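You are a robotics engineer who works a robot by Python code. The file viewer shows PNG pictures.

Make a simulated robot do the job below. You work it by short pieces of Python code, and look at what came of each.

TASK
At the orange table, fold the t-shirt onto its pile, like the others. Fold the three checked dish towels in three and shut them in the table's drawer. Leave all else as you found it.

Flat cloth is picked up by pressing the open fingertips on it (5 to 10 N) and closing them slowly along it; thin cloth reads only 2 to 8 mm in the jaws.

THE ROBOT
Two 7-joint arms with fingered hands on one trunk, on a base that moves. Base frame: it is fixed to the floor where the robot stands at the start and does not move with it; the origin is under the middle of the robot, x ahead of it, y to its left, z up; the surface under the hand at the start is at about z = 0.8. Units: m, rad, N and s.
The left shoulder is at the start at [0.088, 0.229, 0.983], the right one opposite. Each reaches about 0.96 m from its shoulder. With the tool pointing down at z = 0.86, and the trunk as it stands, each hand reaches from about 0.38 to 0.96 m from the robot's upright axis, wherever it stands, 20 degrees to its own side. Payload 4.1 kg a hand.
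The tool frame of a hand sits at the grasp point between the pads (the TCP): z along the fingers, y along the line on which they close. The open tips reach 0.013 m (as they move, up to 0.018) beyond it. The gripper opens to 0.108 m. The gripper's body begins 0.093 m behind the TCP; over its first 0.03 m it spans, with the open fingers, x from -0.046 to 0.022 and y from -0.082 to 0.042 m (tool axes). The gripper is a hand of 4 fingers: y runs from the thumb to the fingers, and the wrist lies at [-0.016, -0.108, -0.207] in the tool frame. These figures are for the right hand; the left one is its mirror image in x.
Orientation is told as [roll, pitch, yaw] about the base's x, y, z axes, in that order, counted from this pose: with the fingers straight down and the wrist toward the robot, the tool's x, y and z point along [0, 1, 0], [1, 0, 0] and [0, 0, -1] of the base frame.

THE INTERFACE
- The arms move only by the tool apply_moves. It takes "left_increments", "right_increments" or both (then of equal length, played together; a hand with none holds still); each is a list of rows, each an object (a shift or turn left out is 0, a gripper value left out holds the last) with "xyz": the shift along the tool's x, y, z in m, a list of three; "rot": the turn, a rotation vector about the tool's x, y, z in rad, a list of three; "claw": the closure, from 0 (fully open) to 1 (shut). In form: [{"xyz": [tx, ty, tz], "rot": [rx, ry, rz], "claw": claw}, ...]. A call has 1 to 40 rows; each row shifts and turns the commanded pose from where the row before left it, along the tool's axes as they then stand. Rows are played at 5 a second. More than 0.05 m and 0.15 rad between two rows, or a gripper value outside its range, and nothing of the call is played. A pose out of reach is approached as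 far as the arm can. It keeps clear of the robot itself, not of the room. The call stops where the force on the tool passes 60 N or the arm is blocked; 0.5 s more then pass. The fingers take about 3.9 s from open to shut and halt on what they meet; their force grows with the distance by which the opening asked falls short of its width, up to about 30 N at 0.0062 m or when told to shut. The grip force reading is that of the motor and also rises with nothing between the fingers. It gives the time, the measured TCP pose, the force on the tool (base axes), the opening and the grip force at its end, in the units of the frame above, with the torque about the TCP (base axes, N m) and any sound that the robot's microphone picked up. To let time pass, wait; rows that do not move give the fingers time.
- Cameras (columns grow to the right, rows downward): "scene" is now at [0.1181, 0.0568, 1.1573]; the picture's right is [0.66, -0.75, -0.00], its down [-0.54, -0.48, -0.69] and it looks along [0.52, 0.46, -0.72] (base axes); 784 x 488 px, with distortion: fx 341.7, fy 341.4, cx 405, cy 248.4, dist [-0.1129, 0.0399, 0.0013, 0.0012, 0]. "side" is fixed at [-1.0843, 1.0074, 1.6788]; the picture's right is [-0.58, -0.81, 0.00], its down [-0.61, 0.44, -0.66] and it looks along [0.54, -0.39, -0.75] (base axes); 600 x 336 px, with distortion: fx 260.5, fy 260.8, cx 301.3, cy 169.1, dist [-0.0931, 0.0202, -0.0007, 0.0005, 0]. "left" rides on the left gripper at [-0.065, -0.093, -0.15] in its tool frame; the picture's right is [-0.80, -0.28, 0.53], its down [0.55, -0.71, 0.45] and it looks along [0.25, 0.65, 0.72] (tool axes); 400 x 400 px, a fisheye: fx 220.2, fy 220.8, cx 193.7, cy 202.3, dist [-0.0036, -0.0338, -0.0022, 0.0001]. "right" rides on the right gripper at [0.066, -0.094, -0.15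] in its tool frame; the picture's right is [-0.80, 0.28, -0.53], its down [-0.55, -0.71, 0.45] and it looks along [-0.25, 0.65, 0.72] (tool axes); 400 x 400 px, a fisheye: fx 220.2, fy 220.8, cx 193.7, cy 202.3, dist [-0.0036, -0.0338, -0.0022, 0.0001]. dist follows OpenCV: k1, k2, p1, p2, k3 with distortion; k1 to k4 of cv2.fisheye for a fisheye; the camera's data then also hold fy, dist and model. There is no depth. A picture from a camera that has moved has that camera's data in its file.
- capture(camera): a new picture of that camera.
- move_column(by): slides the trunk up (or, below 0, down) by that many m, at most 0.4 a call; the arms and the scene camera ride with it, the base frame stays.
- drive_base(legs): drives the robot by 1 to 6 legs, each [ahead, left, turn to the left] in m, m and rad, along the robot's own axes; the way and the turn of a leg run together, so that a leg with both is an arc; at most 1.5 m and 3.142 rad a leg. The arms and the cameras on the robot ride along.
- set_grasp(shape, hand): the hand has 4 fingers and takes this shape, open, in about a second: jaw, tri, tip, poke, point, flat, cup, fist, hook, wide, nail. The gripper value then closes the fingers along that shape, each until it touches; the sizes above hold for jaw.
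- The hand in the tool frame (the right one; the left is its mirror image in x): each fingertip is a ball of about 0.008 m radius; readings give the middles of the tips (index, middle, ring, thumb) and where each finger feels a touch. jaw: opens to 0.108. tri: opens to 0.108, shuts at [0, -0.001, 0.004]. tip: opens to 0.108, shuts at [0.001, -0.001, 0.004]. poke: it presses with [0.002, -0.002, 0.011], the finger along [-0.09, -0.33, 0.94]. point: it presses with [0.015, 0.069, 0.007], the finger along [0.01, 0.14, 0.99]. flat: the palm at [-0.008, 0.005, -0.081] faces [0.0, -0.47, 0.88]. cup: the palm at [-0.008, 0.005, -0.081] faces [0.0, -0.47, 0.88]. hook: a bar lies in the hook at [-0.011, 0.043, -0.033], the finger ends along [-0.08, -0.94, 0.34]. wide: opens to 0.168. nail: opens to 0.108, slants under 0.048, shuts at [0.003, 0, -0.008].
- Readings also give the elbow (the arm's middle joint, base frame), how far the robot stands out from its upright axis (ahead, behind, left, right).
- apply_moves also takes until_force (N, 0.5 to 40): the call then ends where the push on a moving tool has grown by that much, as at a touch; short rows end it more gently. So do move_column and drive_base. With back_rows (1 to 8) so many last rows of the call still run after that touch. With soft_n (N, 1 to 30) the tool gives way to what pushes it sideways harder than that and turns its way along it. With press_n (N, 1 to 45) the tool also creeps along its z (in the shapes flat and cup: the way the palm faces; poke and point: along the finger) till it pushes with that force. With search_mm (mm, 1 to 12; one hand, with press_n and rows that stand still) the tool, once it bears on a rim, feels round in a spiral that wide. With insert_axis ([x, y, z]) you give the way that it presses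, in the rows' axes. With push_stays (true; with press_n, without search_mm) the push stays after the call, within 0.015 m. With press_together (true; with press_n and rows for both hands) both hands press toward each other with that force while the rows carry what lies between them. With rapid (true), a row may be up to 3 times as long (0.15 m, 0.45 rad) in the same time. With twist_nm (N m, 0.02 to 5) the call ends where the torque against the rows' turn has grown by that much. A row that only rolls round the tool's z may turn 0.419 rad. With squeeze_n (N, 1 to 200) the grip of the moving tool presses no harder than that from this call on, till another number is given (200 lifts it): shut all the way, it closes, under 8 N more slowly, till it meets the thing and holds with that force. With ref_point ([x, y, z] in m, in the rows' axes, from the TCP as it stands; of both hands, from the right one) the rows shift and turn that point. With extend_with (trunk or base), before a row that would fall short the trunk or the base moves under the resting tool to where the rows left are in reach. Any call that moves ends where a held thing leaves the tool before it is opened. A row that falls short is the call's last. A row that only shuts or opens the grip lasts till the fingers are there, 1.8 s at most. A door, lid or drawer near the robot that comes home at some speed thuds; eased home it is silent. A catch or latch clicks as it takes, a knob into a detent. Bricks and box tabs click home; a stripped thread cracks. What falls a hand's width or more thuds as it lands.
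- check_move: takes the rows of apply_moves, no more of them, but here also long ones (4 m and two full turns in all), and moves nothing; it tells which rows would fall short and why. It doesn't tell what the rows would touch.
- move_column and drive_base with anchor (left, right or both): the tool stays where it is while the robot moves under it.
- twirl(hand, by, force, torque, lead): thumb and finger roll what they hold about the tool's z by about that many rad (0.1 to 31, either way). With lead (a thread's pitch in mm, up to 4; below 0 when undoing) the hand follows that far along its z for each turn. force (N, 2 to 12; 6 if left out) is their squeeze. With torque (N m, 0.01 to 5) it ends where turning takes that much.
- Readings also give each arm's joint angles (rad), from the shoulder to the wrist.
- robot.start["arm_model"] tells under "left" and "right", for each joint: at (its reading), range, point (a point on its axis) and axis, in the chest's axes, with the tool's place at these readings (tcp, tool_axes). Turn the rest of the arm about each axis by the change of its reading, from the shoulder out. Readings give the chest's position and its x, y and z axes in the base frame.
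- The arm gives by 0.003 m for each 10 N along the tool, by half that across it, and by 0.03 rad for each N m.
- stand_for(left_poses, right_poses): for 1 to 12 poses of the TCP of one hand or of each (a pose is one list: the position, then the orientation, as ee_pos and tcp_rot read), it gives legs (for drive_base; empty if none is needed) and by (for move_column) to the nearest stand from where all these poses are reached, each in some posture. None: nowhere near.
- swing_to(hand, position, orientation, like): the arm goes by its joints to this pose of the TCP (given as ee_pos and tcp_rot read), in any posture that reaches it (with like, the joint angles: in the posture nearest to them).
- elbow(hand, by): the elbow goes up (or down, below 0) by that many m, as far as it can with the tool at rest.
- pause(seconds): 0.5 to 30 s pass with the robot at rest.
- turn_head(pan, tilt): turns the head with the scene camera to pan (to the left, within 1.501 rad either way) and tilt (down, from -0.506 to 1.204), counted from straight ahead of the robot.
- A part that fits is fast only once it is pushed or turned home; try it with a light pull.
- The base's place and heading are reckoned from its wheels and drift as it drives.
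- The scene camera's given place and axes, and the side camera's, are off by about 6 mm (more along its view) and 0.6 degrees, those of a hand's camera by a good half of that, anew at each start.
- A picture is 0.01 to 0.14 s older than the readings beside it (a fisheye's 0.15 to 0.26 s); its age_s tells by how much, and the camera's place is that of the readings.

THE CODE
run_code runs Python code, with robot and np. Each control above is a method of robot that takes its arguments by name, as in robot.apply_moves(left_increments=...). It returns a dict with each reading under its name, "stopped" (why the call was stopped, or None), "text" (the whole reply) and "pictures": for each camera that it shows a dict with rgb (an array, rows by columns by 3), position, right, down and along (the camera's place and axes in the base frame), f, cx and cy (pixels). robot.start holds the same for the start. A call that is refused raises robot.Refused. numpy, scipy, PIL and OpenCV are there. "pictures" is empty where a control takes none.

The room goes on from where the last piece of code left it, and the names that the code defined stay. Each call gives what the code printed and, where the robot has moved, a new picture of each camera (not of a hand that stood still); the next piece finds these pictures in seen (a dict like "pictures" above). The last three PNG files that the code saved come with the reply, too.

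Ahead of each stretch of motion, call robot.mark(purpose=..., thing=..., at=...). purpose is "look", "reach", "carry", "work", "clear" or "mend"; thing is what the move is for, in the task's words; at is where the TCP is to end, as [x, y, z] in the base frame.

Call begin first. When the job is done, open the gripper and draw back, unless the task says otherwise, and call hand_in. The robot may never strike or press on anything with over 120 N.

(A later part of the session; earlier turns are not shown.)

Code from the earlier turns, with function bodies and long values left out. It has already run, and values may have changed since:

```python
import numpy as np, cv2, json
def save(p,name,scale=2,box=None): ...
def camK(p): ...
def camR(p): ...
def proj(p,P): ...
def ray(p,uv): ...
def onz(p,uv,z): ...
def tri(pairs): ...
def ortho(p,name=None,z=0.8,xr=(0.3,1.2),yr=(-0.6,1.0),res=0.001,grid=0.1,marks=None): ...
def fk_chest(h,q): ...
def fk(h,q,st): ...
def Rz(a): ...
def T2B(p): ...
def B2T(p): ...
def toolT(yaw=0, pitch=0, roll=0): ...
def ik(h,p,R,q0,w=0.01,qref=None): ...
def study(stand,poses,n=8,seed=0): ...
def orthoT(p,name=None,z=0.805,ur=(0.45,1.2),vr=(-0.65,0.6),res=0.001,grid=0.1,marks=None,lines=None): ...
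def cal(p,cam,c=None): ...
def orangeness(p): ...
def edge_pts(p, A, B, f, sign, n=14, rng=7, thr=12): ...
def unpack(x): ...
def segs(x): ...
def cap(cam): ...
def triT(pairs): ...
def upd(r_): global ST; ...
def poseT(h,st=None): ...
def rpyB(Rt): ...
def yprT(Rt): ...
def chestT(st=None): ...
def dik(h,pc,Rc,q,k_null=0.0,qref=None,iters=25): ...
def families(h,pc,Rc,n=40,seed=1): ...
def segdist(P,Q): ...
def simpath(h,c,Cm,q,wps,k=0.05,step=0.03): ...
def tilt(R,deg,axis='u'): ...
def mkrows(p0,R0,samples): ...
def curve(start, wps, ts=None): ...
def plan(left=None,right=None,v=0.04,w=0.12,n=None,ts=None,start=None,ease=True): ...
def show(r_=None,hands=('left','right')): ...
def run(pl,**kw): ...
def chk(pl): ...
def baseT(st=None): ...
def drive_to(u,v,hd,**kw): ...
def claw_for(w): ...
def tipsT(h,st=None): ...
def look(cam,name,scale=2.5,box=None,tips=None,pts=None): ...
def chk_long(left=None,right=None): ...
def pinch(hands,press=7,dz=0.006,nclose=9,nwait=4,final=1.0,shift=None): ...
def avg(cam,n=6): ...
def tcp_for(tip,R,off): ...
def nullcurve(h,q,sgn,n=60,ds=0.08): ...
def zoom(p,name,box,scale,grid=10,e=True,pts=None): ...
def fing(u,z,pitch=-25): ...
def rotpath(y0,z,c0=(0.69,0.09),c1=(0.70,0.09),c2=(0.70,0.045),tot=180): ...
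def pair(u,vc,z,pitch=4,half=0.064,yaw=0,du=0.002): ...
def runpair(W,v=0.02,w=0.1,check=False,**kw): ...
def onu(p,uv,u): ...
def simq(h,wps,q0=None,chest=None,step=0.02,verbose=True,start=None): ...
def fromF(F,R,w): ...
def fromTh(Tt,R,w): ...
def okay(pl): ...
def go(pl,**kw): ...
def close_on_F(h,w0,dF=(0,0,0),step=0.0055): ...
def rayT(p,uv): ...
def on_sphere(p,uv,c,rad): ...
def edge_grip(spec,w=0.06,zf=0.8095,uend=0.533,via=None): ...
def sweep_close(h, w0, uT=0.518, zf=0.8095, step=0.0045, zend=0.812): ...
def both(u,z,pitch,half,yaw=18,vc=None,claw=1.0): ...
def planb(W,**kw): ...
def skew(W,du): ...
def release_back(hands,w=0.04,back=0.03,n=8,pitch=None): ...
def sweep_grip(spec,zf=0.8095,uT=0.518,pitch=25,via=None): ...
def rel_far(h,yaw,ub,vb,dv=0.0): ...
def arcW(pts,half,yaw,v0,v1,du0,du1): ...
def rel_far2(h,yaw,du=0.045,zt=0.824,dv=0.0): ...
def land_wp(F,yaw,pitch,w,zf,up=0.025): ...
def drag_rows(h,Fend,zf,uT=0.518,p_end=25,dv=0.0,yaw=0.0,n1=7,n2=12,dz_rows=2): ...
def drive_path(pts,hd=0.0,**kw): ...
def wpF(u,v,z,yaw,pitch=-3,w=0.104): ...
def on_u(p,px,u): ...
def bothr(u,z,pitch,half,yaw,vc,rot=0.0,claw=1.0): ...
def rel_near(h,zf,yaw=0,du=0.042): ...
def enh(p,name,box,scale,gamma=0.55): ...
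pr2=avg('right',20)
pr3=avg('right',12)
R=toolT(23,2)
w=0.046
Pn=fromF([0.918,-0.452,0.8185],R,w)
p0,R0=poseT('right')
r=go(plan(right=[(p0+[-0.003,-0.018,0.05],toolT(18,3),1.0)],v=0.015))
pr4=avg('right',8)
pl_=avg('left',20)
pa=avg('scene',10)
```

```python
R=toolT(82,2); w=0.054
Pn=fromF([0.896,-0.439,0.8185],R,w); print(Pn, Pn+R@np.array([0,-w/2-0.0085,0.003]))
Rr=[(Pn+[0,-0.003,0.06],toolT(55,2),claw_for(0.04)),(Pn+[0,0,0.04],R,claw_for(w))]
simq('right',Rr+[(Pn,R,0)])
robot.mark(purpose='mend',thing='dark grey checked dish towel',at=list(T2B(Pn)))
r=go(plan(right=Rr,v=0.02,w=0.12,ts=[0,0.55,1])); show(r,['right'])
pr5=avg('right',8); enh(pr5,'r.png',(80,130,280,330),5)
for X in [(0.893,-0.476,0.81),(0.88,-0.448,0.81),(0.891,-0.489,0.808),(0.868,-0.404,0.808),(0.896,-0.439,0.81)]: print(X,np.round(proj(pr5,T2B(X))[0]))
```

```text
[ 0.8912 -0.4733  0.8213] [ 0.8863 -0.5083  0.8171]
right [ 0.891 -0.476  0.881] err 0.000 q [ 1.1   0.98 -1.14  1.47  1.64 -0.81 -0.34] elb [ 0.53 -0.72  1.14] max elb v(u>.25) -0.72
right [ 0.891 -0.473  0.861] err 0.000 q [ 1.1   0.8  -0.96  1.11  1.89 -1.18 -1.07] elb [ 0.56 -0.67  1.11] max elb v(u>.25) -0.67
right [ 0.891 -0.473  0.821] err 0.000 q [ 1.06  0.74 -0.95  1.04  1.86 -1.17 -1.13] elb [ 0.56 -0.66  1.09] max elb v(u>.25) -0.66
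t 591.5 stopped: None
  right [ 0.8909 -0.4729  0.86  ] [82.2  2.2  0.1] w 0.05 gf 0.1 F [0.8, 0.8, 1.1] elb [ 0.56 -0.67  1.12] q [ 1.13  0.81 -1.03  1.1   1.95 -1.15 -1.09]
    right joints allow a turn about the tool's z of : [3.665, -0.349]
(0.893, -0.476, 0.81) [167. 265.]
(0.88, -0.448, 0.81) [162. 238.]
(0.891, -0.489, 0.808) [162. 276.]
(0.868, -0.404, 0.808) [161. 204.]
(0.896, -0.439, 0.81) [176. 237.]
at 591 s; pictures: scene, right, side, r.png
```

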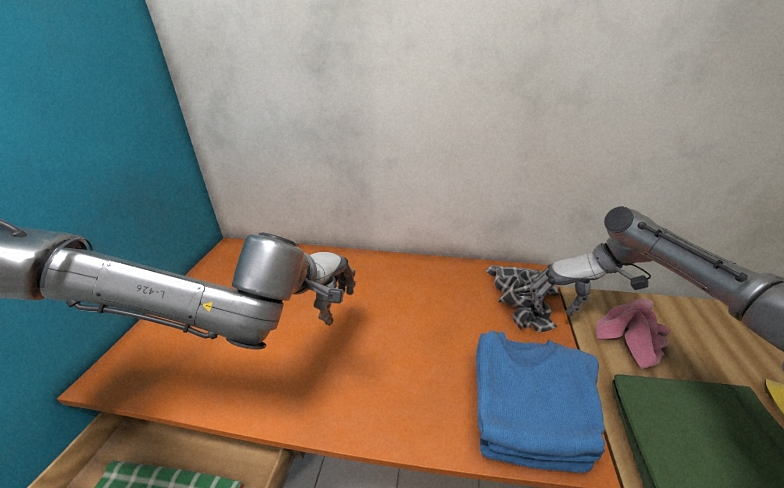

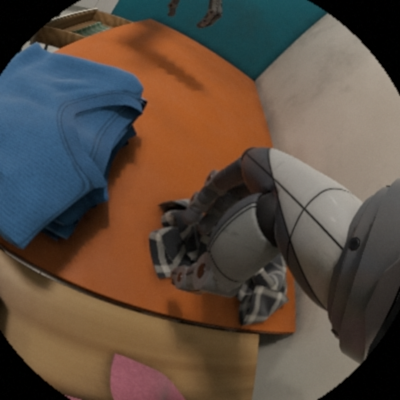

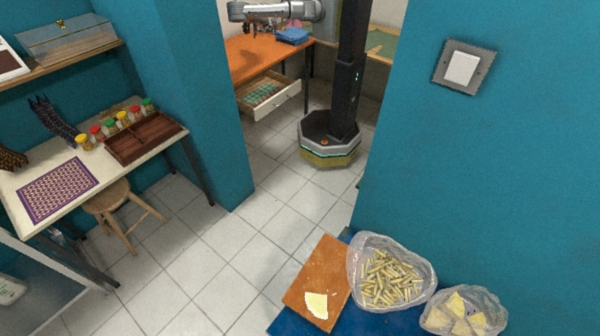

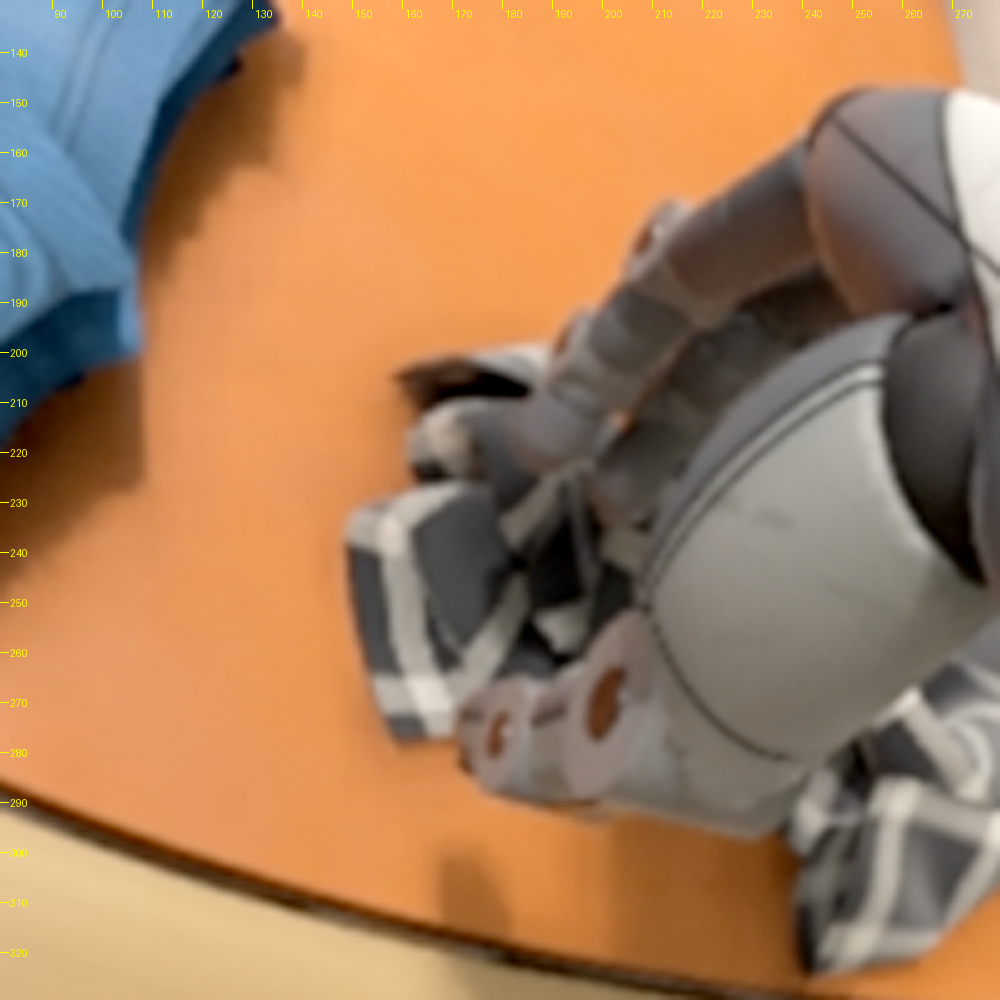

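```python
Pn=fromF([0.893,-0.440,0.8185],R,w)
r=go(plan(right=[(Pn,R,claw_for(w))],v=0.015))
r=pinch(['right'],press=8,dz=0.006,nclose=12,nwait=4,shift={'right':-0.006}); show(r,['right'])
if r['right_grip_force']>25 and not r.get('stopped'):
    p0,R0=poseT('right')
    robot.mark(purpose='work',thing='dark grey checked dish towel',at=list(T2B(p0+[0,-0.02,0.04])))
    r=go(plan(right=[(p0+[-0.002,-0.02,0.04],toolT(78,3),1.0)],v=0.012)); show(r,['right'])
pr4=avg('right',8); enh(pr4,'r.png',(70,120,270,320),5); enh(avg('scene',8),'s.png',(480,255,590,345),9); enh(avg('left',12),'l.png',(300,45,400,120),10)
```

```text
t 600.3 stopped: None
  right [ 0.8882 -0.4795  0.814 ] [81.8  2.  -0.3] w 0.001 gf 29.9 F [-2.3, -0.1, 9.3] elb [ 0.56 -0.66  1.1 ] q [ 1.09  0.77 -1.04  1.03  1.95 -1.11 -1.17]
    left_mean force : [-0.49, 0.02, -0.72]
    right_mean force : [1.3, 0.54, 9.9]
    right joints allow a turn about the tool's z of : [3.491, -0.349]
t 601.8 stopped: stopped in row 5 (right hand): the held thing left the tool; the commanded pose is now the measured one
  right [ 0.8857 -0.4996  0.8489] [78.   2.5  0.2] w 0.0 gf 29.8 F [-0.1, 0.1, -1.4] elb [ 0.54 -0.69  1.12] q [ 1.09  0.86 -1.02  1.14  1.95 -1.1  -1.06]
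    right joints allow a turn about the tool's z of : [3.665, -0.524]
    stopped in row 5 (right hand) : the held thing left the tool; the commanded pose is now the measured one
at 602 s; pictures: scene, right, side, r.png, s.png, l.png
```

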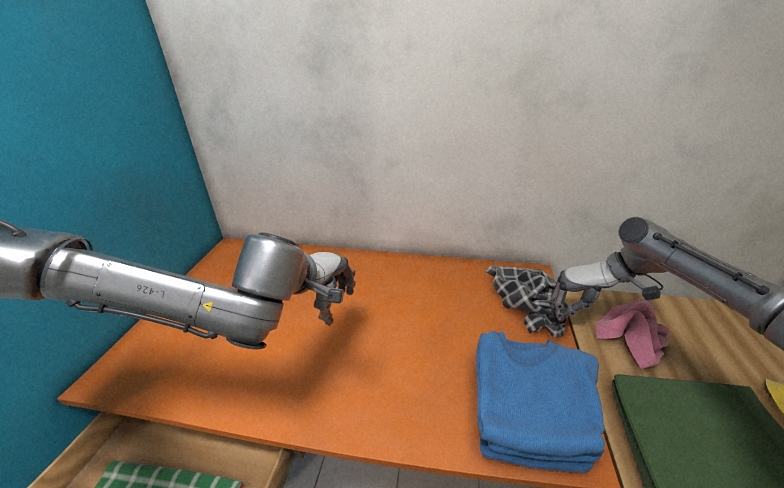

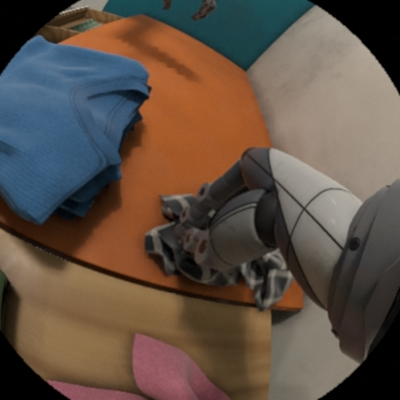

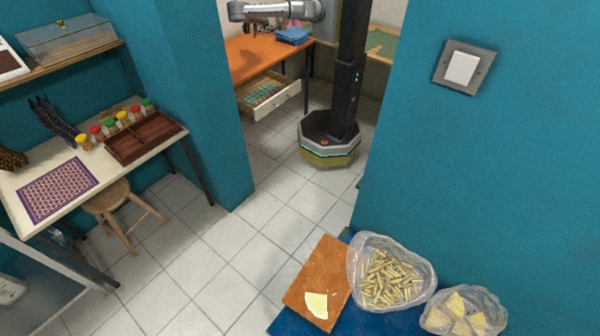

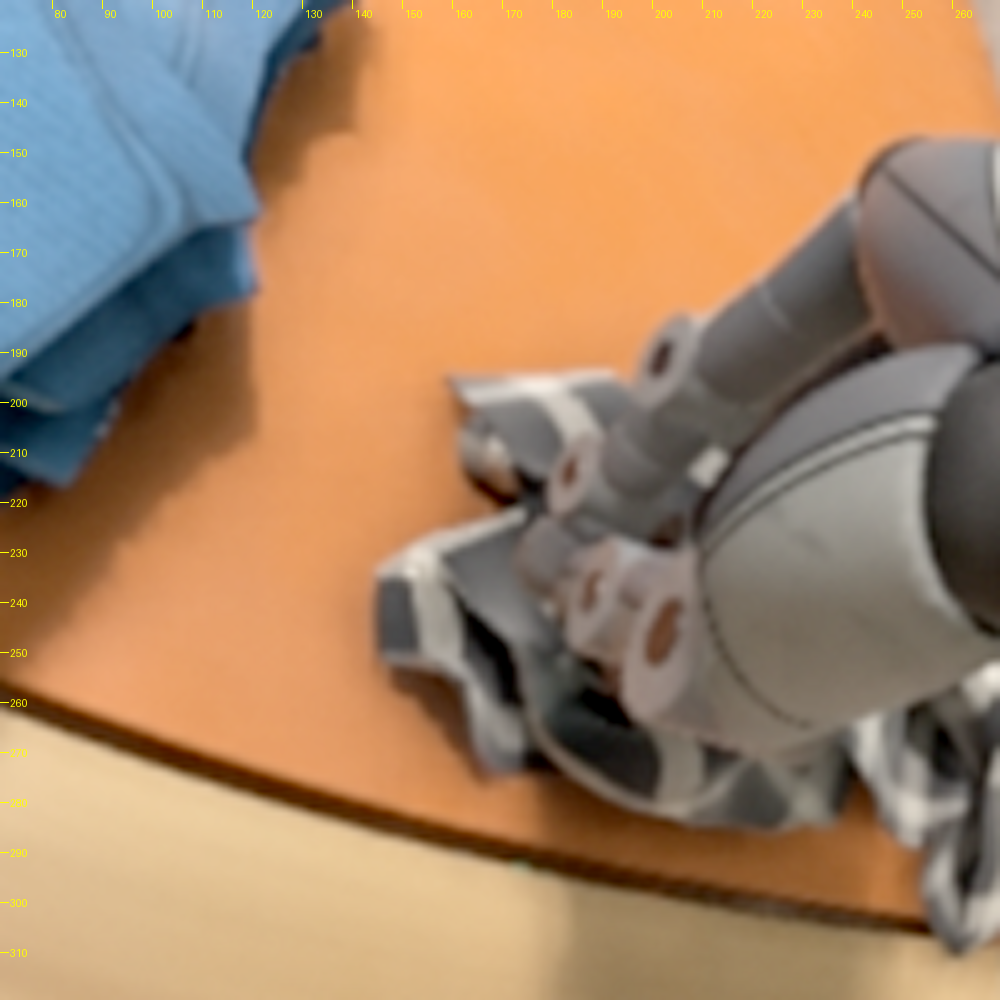

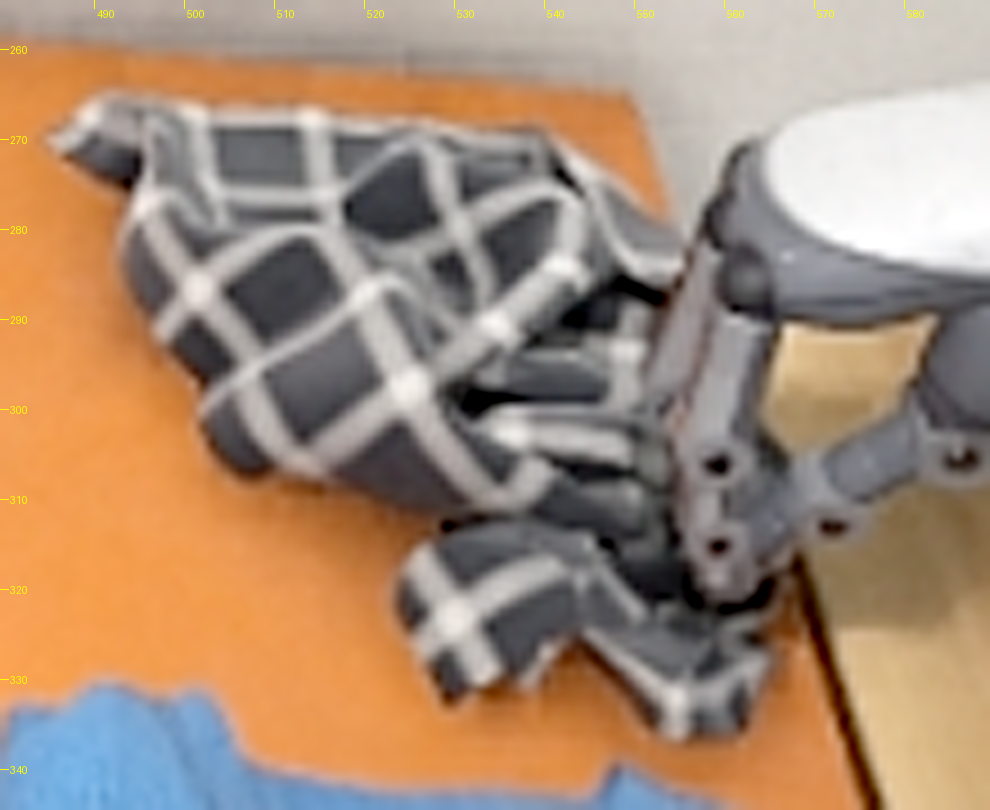

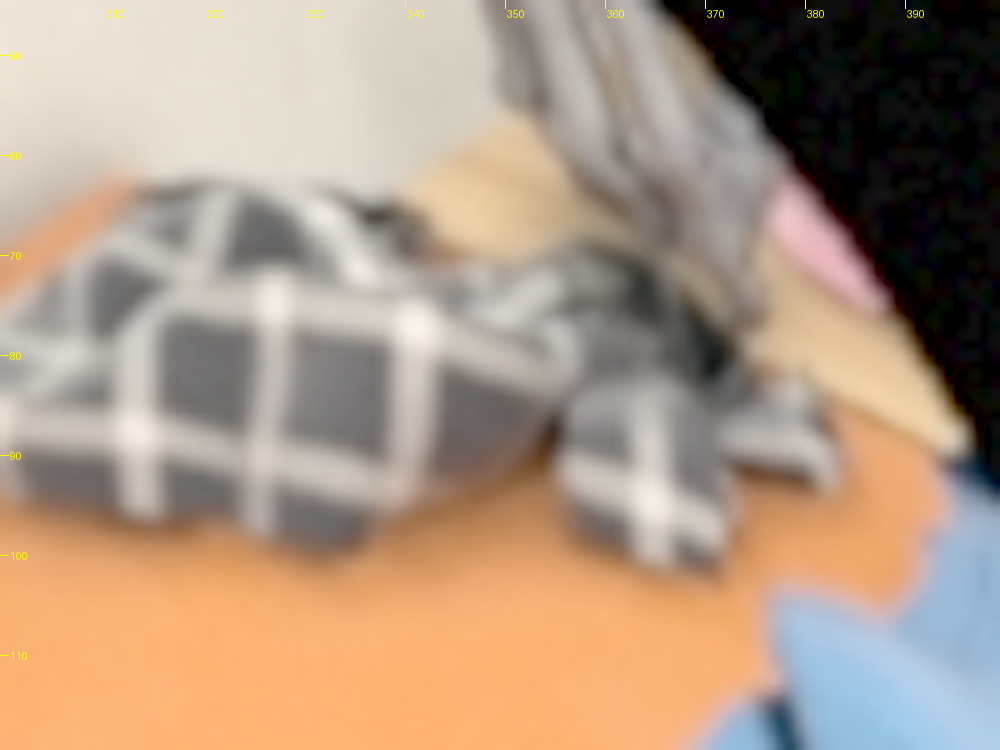

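```python
pl_=avg('left',12); pa=avg('scene',10); pr4=avg('right',8)
for nm,l,s_,rr in [('C2tip',(371,102),(529.5,333),(158.5,194.5)),('cross',(365,94.5),(530,323.5),(177,197)),('hem@s0',(365,101.5),(524.5,327),None),('hemfar',(356,96),(523.5,321),None),('top s0',(364.5,83),(541.5,317.5),(186,208)),('inner',None,(539,330),(167,212))]:
    pairs=[(pa,s_)]+([(pl_,l)] if l else [])+([(pr4,rr)] if rr else [])
    X,e=triT(pairs); print(nm,np.round(X,3),e)
print(np.round(B2T(onz(pl_,(371,102),0.803)),3),np.round(B2T(onz(pl_,(365,101.5),0.803)),3),np.round(B2T(onz(pl_,(357,97),0.803)),3))
print(np.round(B2T(onz(pa,(529.5,333),0.803)),3),np.round(B2T(onz(pa,(524.5,327),0.803)),3),np.round(B2T(onz(pa,(523.5,321),0.803)),3))
```

```text
C2tip [ 0.86  -0.423  0.806] [0.0006 0.001  0.001 ]
cross [ 0.878 -0.425  0.818] [0.0016 0.0013 0.0008]
hem@s0 [ 0.871 -0.411  0.811] [0.0011 0.0011]
hemfar [ 0.894 -0.411  0.812] [0.0023 0.0023]
top s0 [ 0.886 -0.447  0.834] [0.0006 0.0013 0.0019]
inner [ 0.872 -0.445  0.808] [0.0011 0.0011]
[[ 0.864 -0.428  0.803]] [[ 0.877 -0.42   0.803]] [[ 0.902 -0.422  0.803]]
[[ 0.863 -0.424  0.803]] [[ 0.88  -0.414  0.803]] [[ 0.9   -0.414  0.803]]
at 602 s; pictures: none, as the robot has not moved
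```

```python
A1=[wpF(0.886,-0.462,0.868,84,-12,0.035),wpF(0.8845,-0.428,0.85,90,-26,0.07),wpF(0.8845,-0.4225,0.826,90,-28,0.08),wpF(0.8845,-0.420,0.8088,90,-28,0.08)]
A2=[wpF(0.888,-0.36,0.8086,86,-27,0.075),wpF(0.888,-0.29,0.8086,75,-24,0.06),wpF(0.88,-0.22,0.8086,42,-16,0.05),wpF(0.865,-0.15,0.8086,0,-9,0.05)]
simq('right',A1+A2)
robot.mark(purpose='reach',thing='dark grey checked dish towel',at=list(T2B(A1[-1][0])))
r=go(plan(right=A1,n=18,ts=[0,0.35,0.68,0.85,1],ease=False)); show(r,['right']); print(tipsT('right'))
enh(avg('scene',8),'s.png',(480,255,590,345),9); enh(avg('left',12),'l.png',(300,45,400,120),10)
```

```text
right [ 0.884 -0.485  0.877] err 0.000 q [ 1.21  0.82 -1.12  1.2   1.77 -1.24 -0.92] elb [ 0.57 -0.66  1.14] max elb v(u>.25) -0.66
right [ 0.884 -0.464  0.872] err 0.000 q [ 1.28  0.71 -1.22  1.18  1.61 -1.35 -0.86] elb [ 0.59 -0.62  1.15] max elb v(u>.25) -0.62
right [ 0.884 -0.463  0.852] err 0.000 q [ 1.26  0.67 -1.23  1.16  1.56 -1.35 -0.85] elb [ 0.59 -0.61  1.14] max elb v(u>.25) -0.61
right [ 0.884 -0.46   0.835] err 0.000 q [ 1.23  0.65 -1.22  1.13  1.53 -1.33 -0.86] elb [ 0.59 -0.6   1.13] max elb v(u>.25) -0.60
right [ 0.885 -0.398  0.833] err 0.000 q [ 1.25  0.55 -1.21  1.09  1.5  -1.33 -0.73] elb [ 0.6  -0.57  1.12] max elb v(u>.25) -0.57
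right [ 0.88  -0.322  0.828] err 0.000 q [ 1.25  0.44 -1.19  1.08  1.43 -1.27 -0.46] elb [ 0.61 -0.53  1.11] max elb v(u>.25) -0.53
right [ 0.858 -0.24   0.821] err 0.000 q [ 1.15  0.41 -1.14  1.31  1.07 -1.19  0.37] elb [ 0.59 -0.53  1.07] max elb v(u>.25) -0.53
right [ 0.834 -0.15   0.818] err 0.000 q [ 1.07  0.18 -1.11  1.32  0.56 -1.45  1.27] elb [ 0.57 -0.45  1.02] max elb v(u>.25) -0.45
t 605.8 stopped: None
  right [ 0.8846 -0.4594  0.8362] [ 89.9 -27.7  -0.1] w 0.0798 gf 0.0 F [0.3, 0.4, 3.0] elb [ 0.59 -0.6   1.14] q [ 1.28  0.67 -1.33  1.14  1.62 -1.27 -0.87]
    right joints allow a turn about the tool's z of : [3.142, -0.349]
[[ 0.8757 -0.4196  0.8106]
 [ 0.8952 -0.4211  0.8106]
 [ 0.9127 -0.4177  0.8131]
 [ 0.8899 -0.5027  0.8557]]
at 606 s; pictures: scene, right, side, s.png, l.png
```

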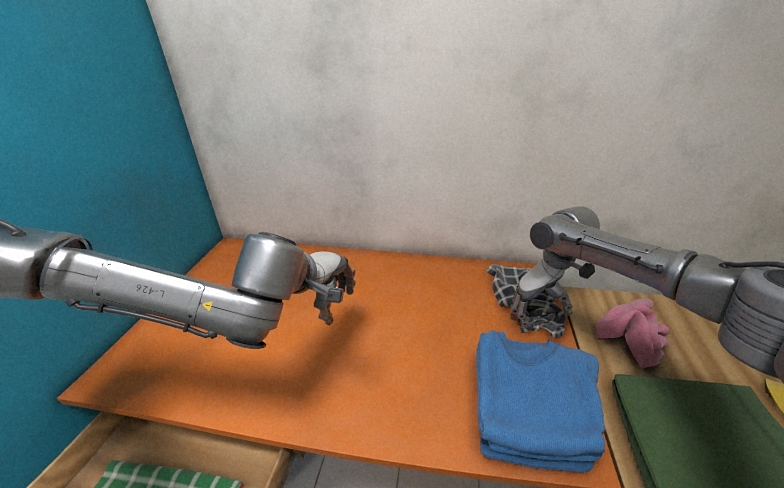

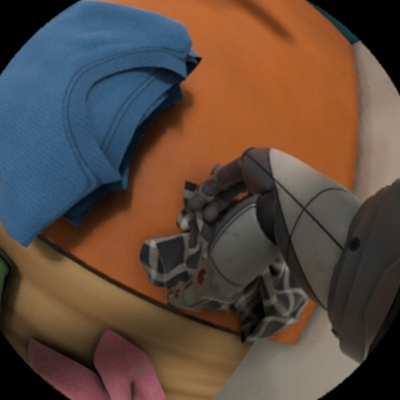

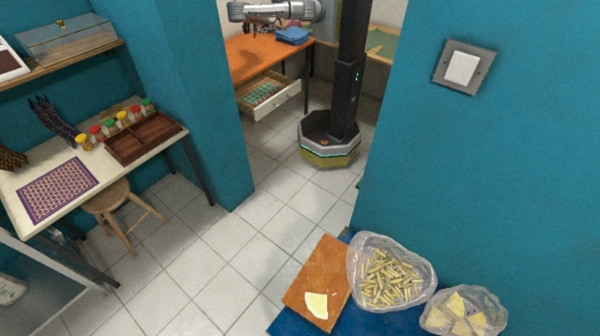

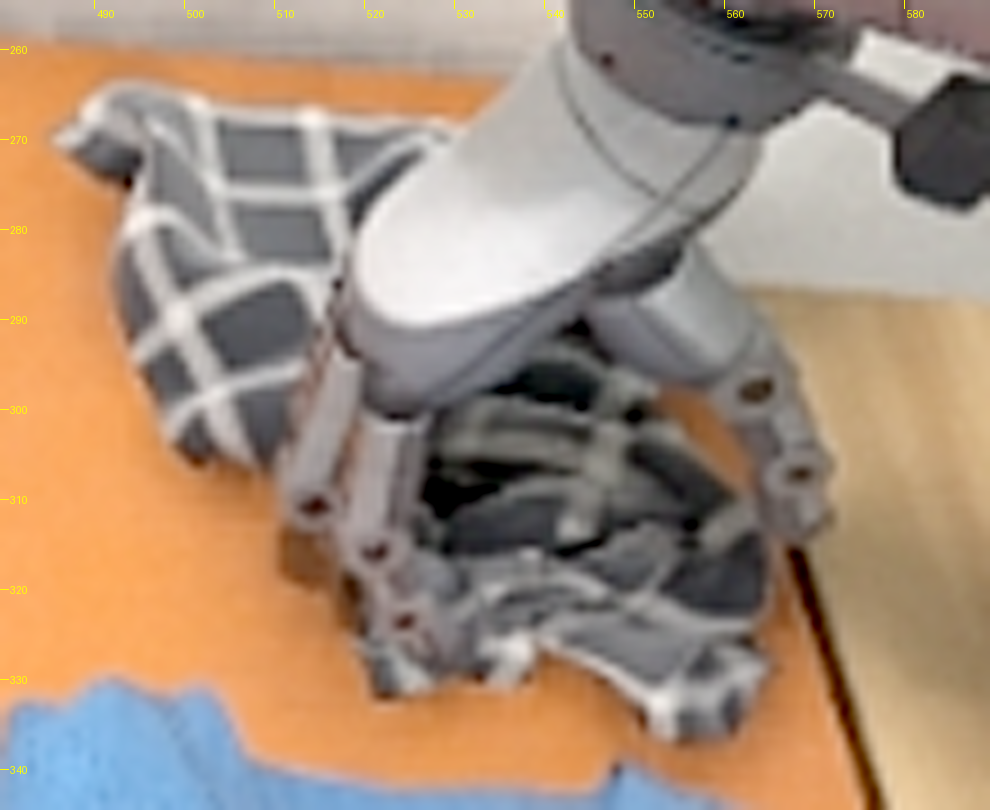

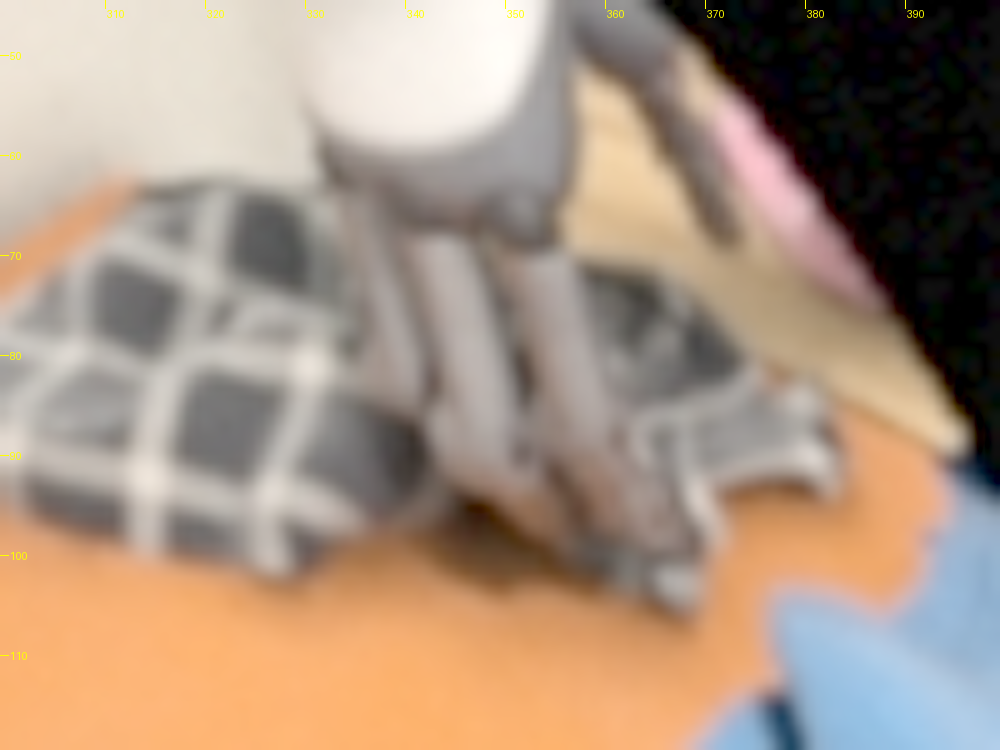

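```python
robot.mark(purpose='work',thing='dark grey checked dish towel',at=list(T2B(A2[1][0])))
A2=[wpF(0.888,-0.36,0.8082,86,-27,0.075),wpF(0.888,-0.29,0.8082,75,-24,0.06),wpF(0.88,-0.22,0.8082,42,-16,0.05),wpF(0.865,-0.15,0.8082,0,-9,0.05)]
r=go(plan(right=A2[:2],v=0.014)); show(r,['right']); print(tipsT('right'))
enh(avg('scene',8),'s.png',(440,255,590,345),7); enh(avg('left',12),'l.png',(270,35,400,140),8); enh(avg('right',8),'r.png',(90,130,330,370),4)
```

```text
t 608.9 stopped: None
  right [ 0.8801 -0.3212  0.8279] [ 74.8 -24.3  -0.2] w 0.0568 gf 0.1 F [-0.6, -0.4, 8.1] elb [ 0.61 -0.53  1.13] q [ 1.32  0.46 -1.33  1.07  1.55 -1.18 -0.45]
    right joints allow a turn about the tool's z of : [2.443, -0.349]
[[ 0.88   -0.2911  0.8095]
 [ 0.8976 -0.2939  0.8109]
 [ 0.9161 -0.2941  0.8125]
 [ 0.8748 -0.357   0.8404]]
at 609 s; pictures: scene, right, side, s.png, l.png, r.png
```

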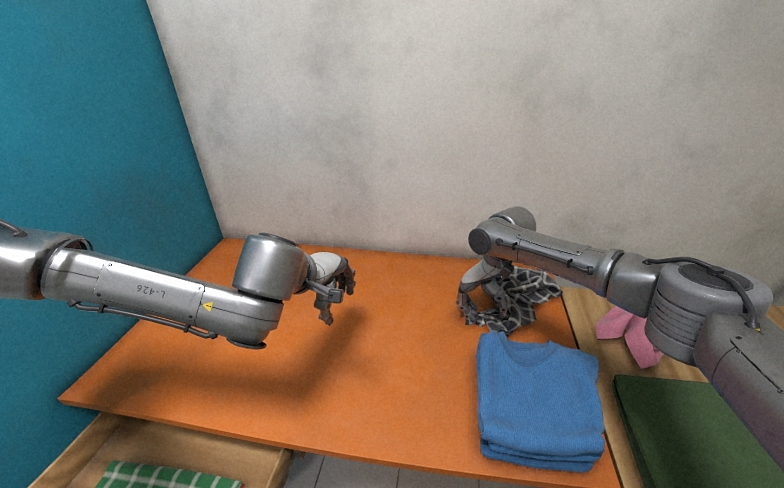

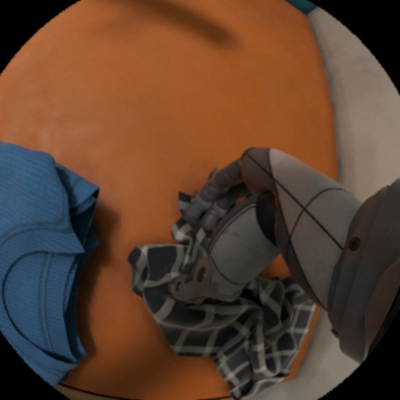

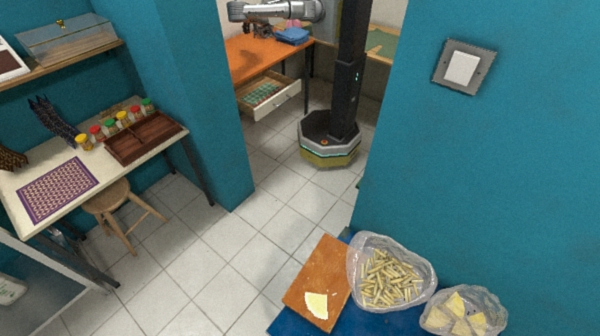

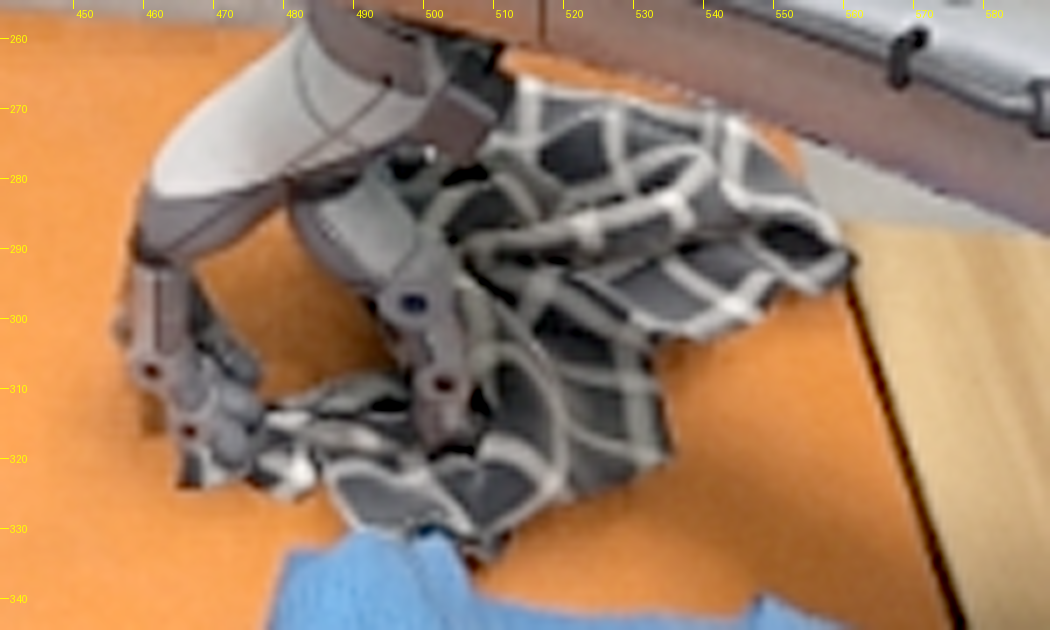

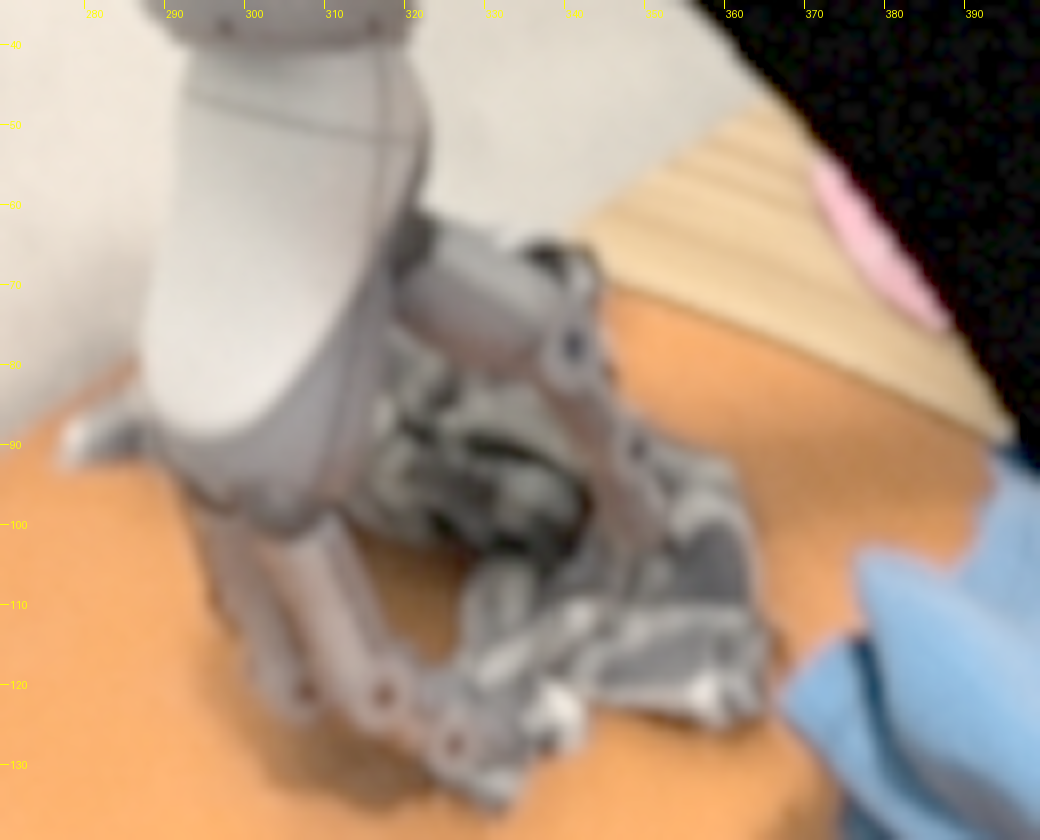

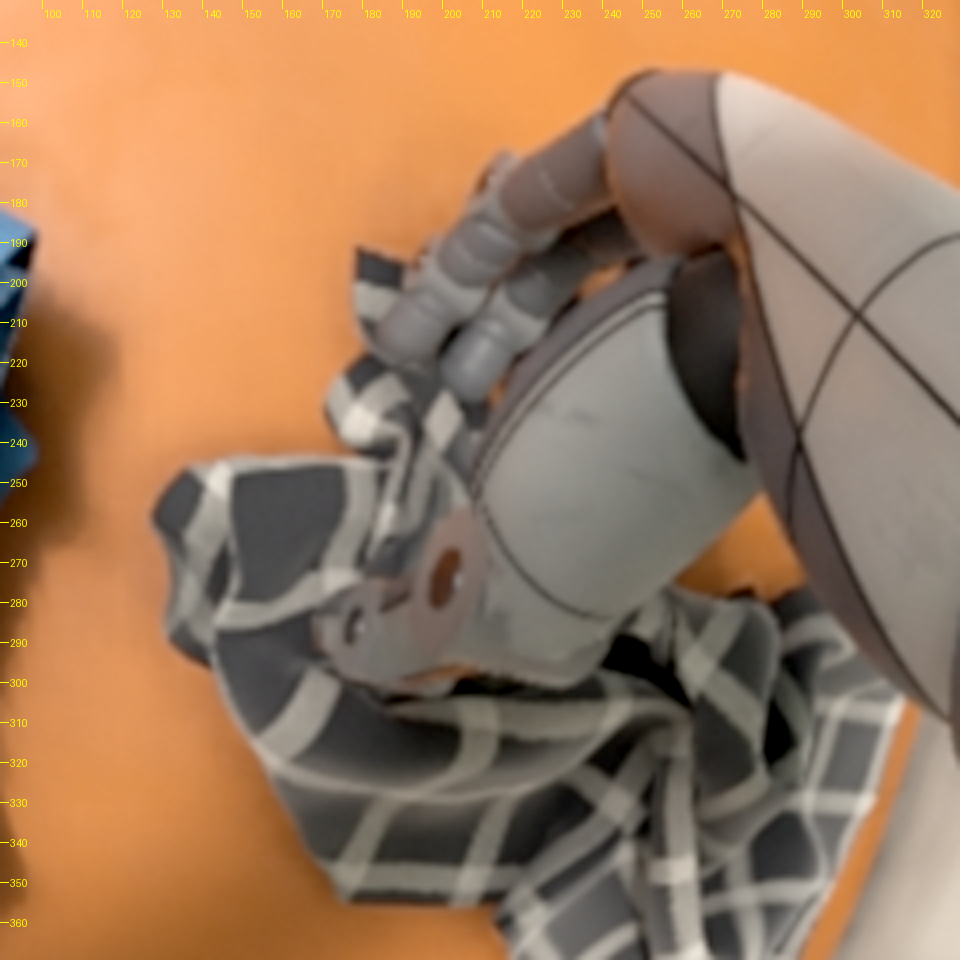

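```python
A3=[wpF(0.878,-0.21,0.8085,60,-20,0.057),wpF(0.855,-0.14,0.8085,46,-17,0.057),wpF(0.82,-0.08,0.8085,35,-14,0.057)]
L=[([0.735,0.02,0.94],toolT(-12,8),claw_for(0.06)),([0.732,0.05,0.93],toolT(-18,7),claw_for(0.06)),([0.73,0.07,0.92],toolT(-24,6),claw_for(0.06))]
simq('right',A3); simq('left',L)
robot.mark(purpose='work',thing='dark grey checked dish towel',at=list(T2B(A3[-1][0])))
r=go(plan(right=A3,left=L,v=0.018,ts=[0,0.35,0.68,1])); show(r); print(tipsT('right'))
pl_=avg('left',12); pr_=avg('right',12); pa=avg('scene',8)
enh(pa,'s.png',(380,245,560,365),6); enh(pl_,'l.png',(200,20,400,220),5); enh(pr_,'r.png',(110,130,350,370),4)
```

```text
right [ 0.862 -0.238  0.825] err 0.000 q [ 1.3   0.39 -1.32  1.16  1.4  -1.11 -0.02] elb [ 0.61 -0.5   1.12] max elb v(u>.25) -0.50
right [ 0.832 -0.164  0.823] err 0.000 q [ 1.29  0.32 -1.33  1.26  1.19 -1.1   0.45] elb [ 0.61 -0.48  1.1 ] max elb v(u>.25) -0.48
right [ 0.792 -0.099  0.821] err 0.000 q [ 1.26  0.23 -1.35  1.35  0.97 -1.16  0.84] elb [ 0.6  -0.45  1.08] max elb v(u>.25) -0.45
left [0.735 0.02  0.94 ] err 0.000 q [ 1.24  1.39 -1.63  2.28  0.44 -0.83  1.49] elb [0.41 0.33 1.23] max elb v(u>.25) 0.33
left [0.732 0.05  0.93 ] err 0.000 q [ 1.22  1.46 -1.65  2.23  0.48 -0.65  1.33] elb [0.39 0.34 1.24] max elb v(u>.25) 0.34
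left [0.73 0.07 0.92] err 0.000 q [ 1.22  1.5  -1.68  2.18  0.57 -0.5   1.15] elb [0.38 0.34 1.25] max elb v(u>.25) 0.34
t 613.2 stopped: None
  left [0.7303 0.07   0.9195] [-23.9   6.1  -0.1] w 0.0594 gf 0.0 F [-0.3, 0.6, 0.2] elb [0.38 0.34 1.25] q [ 1.25  1.49 -1.72  2.17  0.54 -0.49  1.18]
  right [ 0.7925 -0.1005  0.8233] [ 34.9 -13.4  -0.2] w 0.0576 gf 0.0 F [4.0, -1.2, 10.0] elb [ 0.6  -0.45  1.1 ] q [ 1.31  0.25 -1.42  1.37  1.01 -1.1   0.89]
    left joints allow a turn about the tool's z of : [0.349, -2.094]
    right joints allow a turn about the tool's z of : [1.396, -1.047]
[[ 0.8149 -0.0743  0.8113]
 [ 0.8268 -0.0882  0.8111]
 [ 0.8368 -0.1028  0.8125]
 [ 0.7642 -0.1246  0.8292]]
at 613 s; pictures: scene, right, left, side, s.png, l.png, r.png
```

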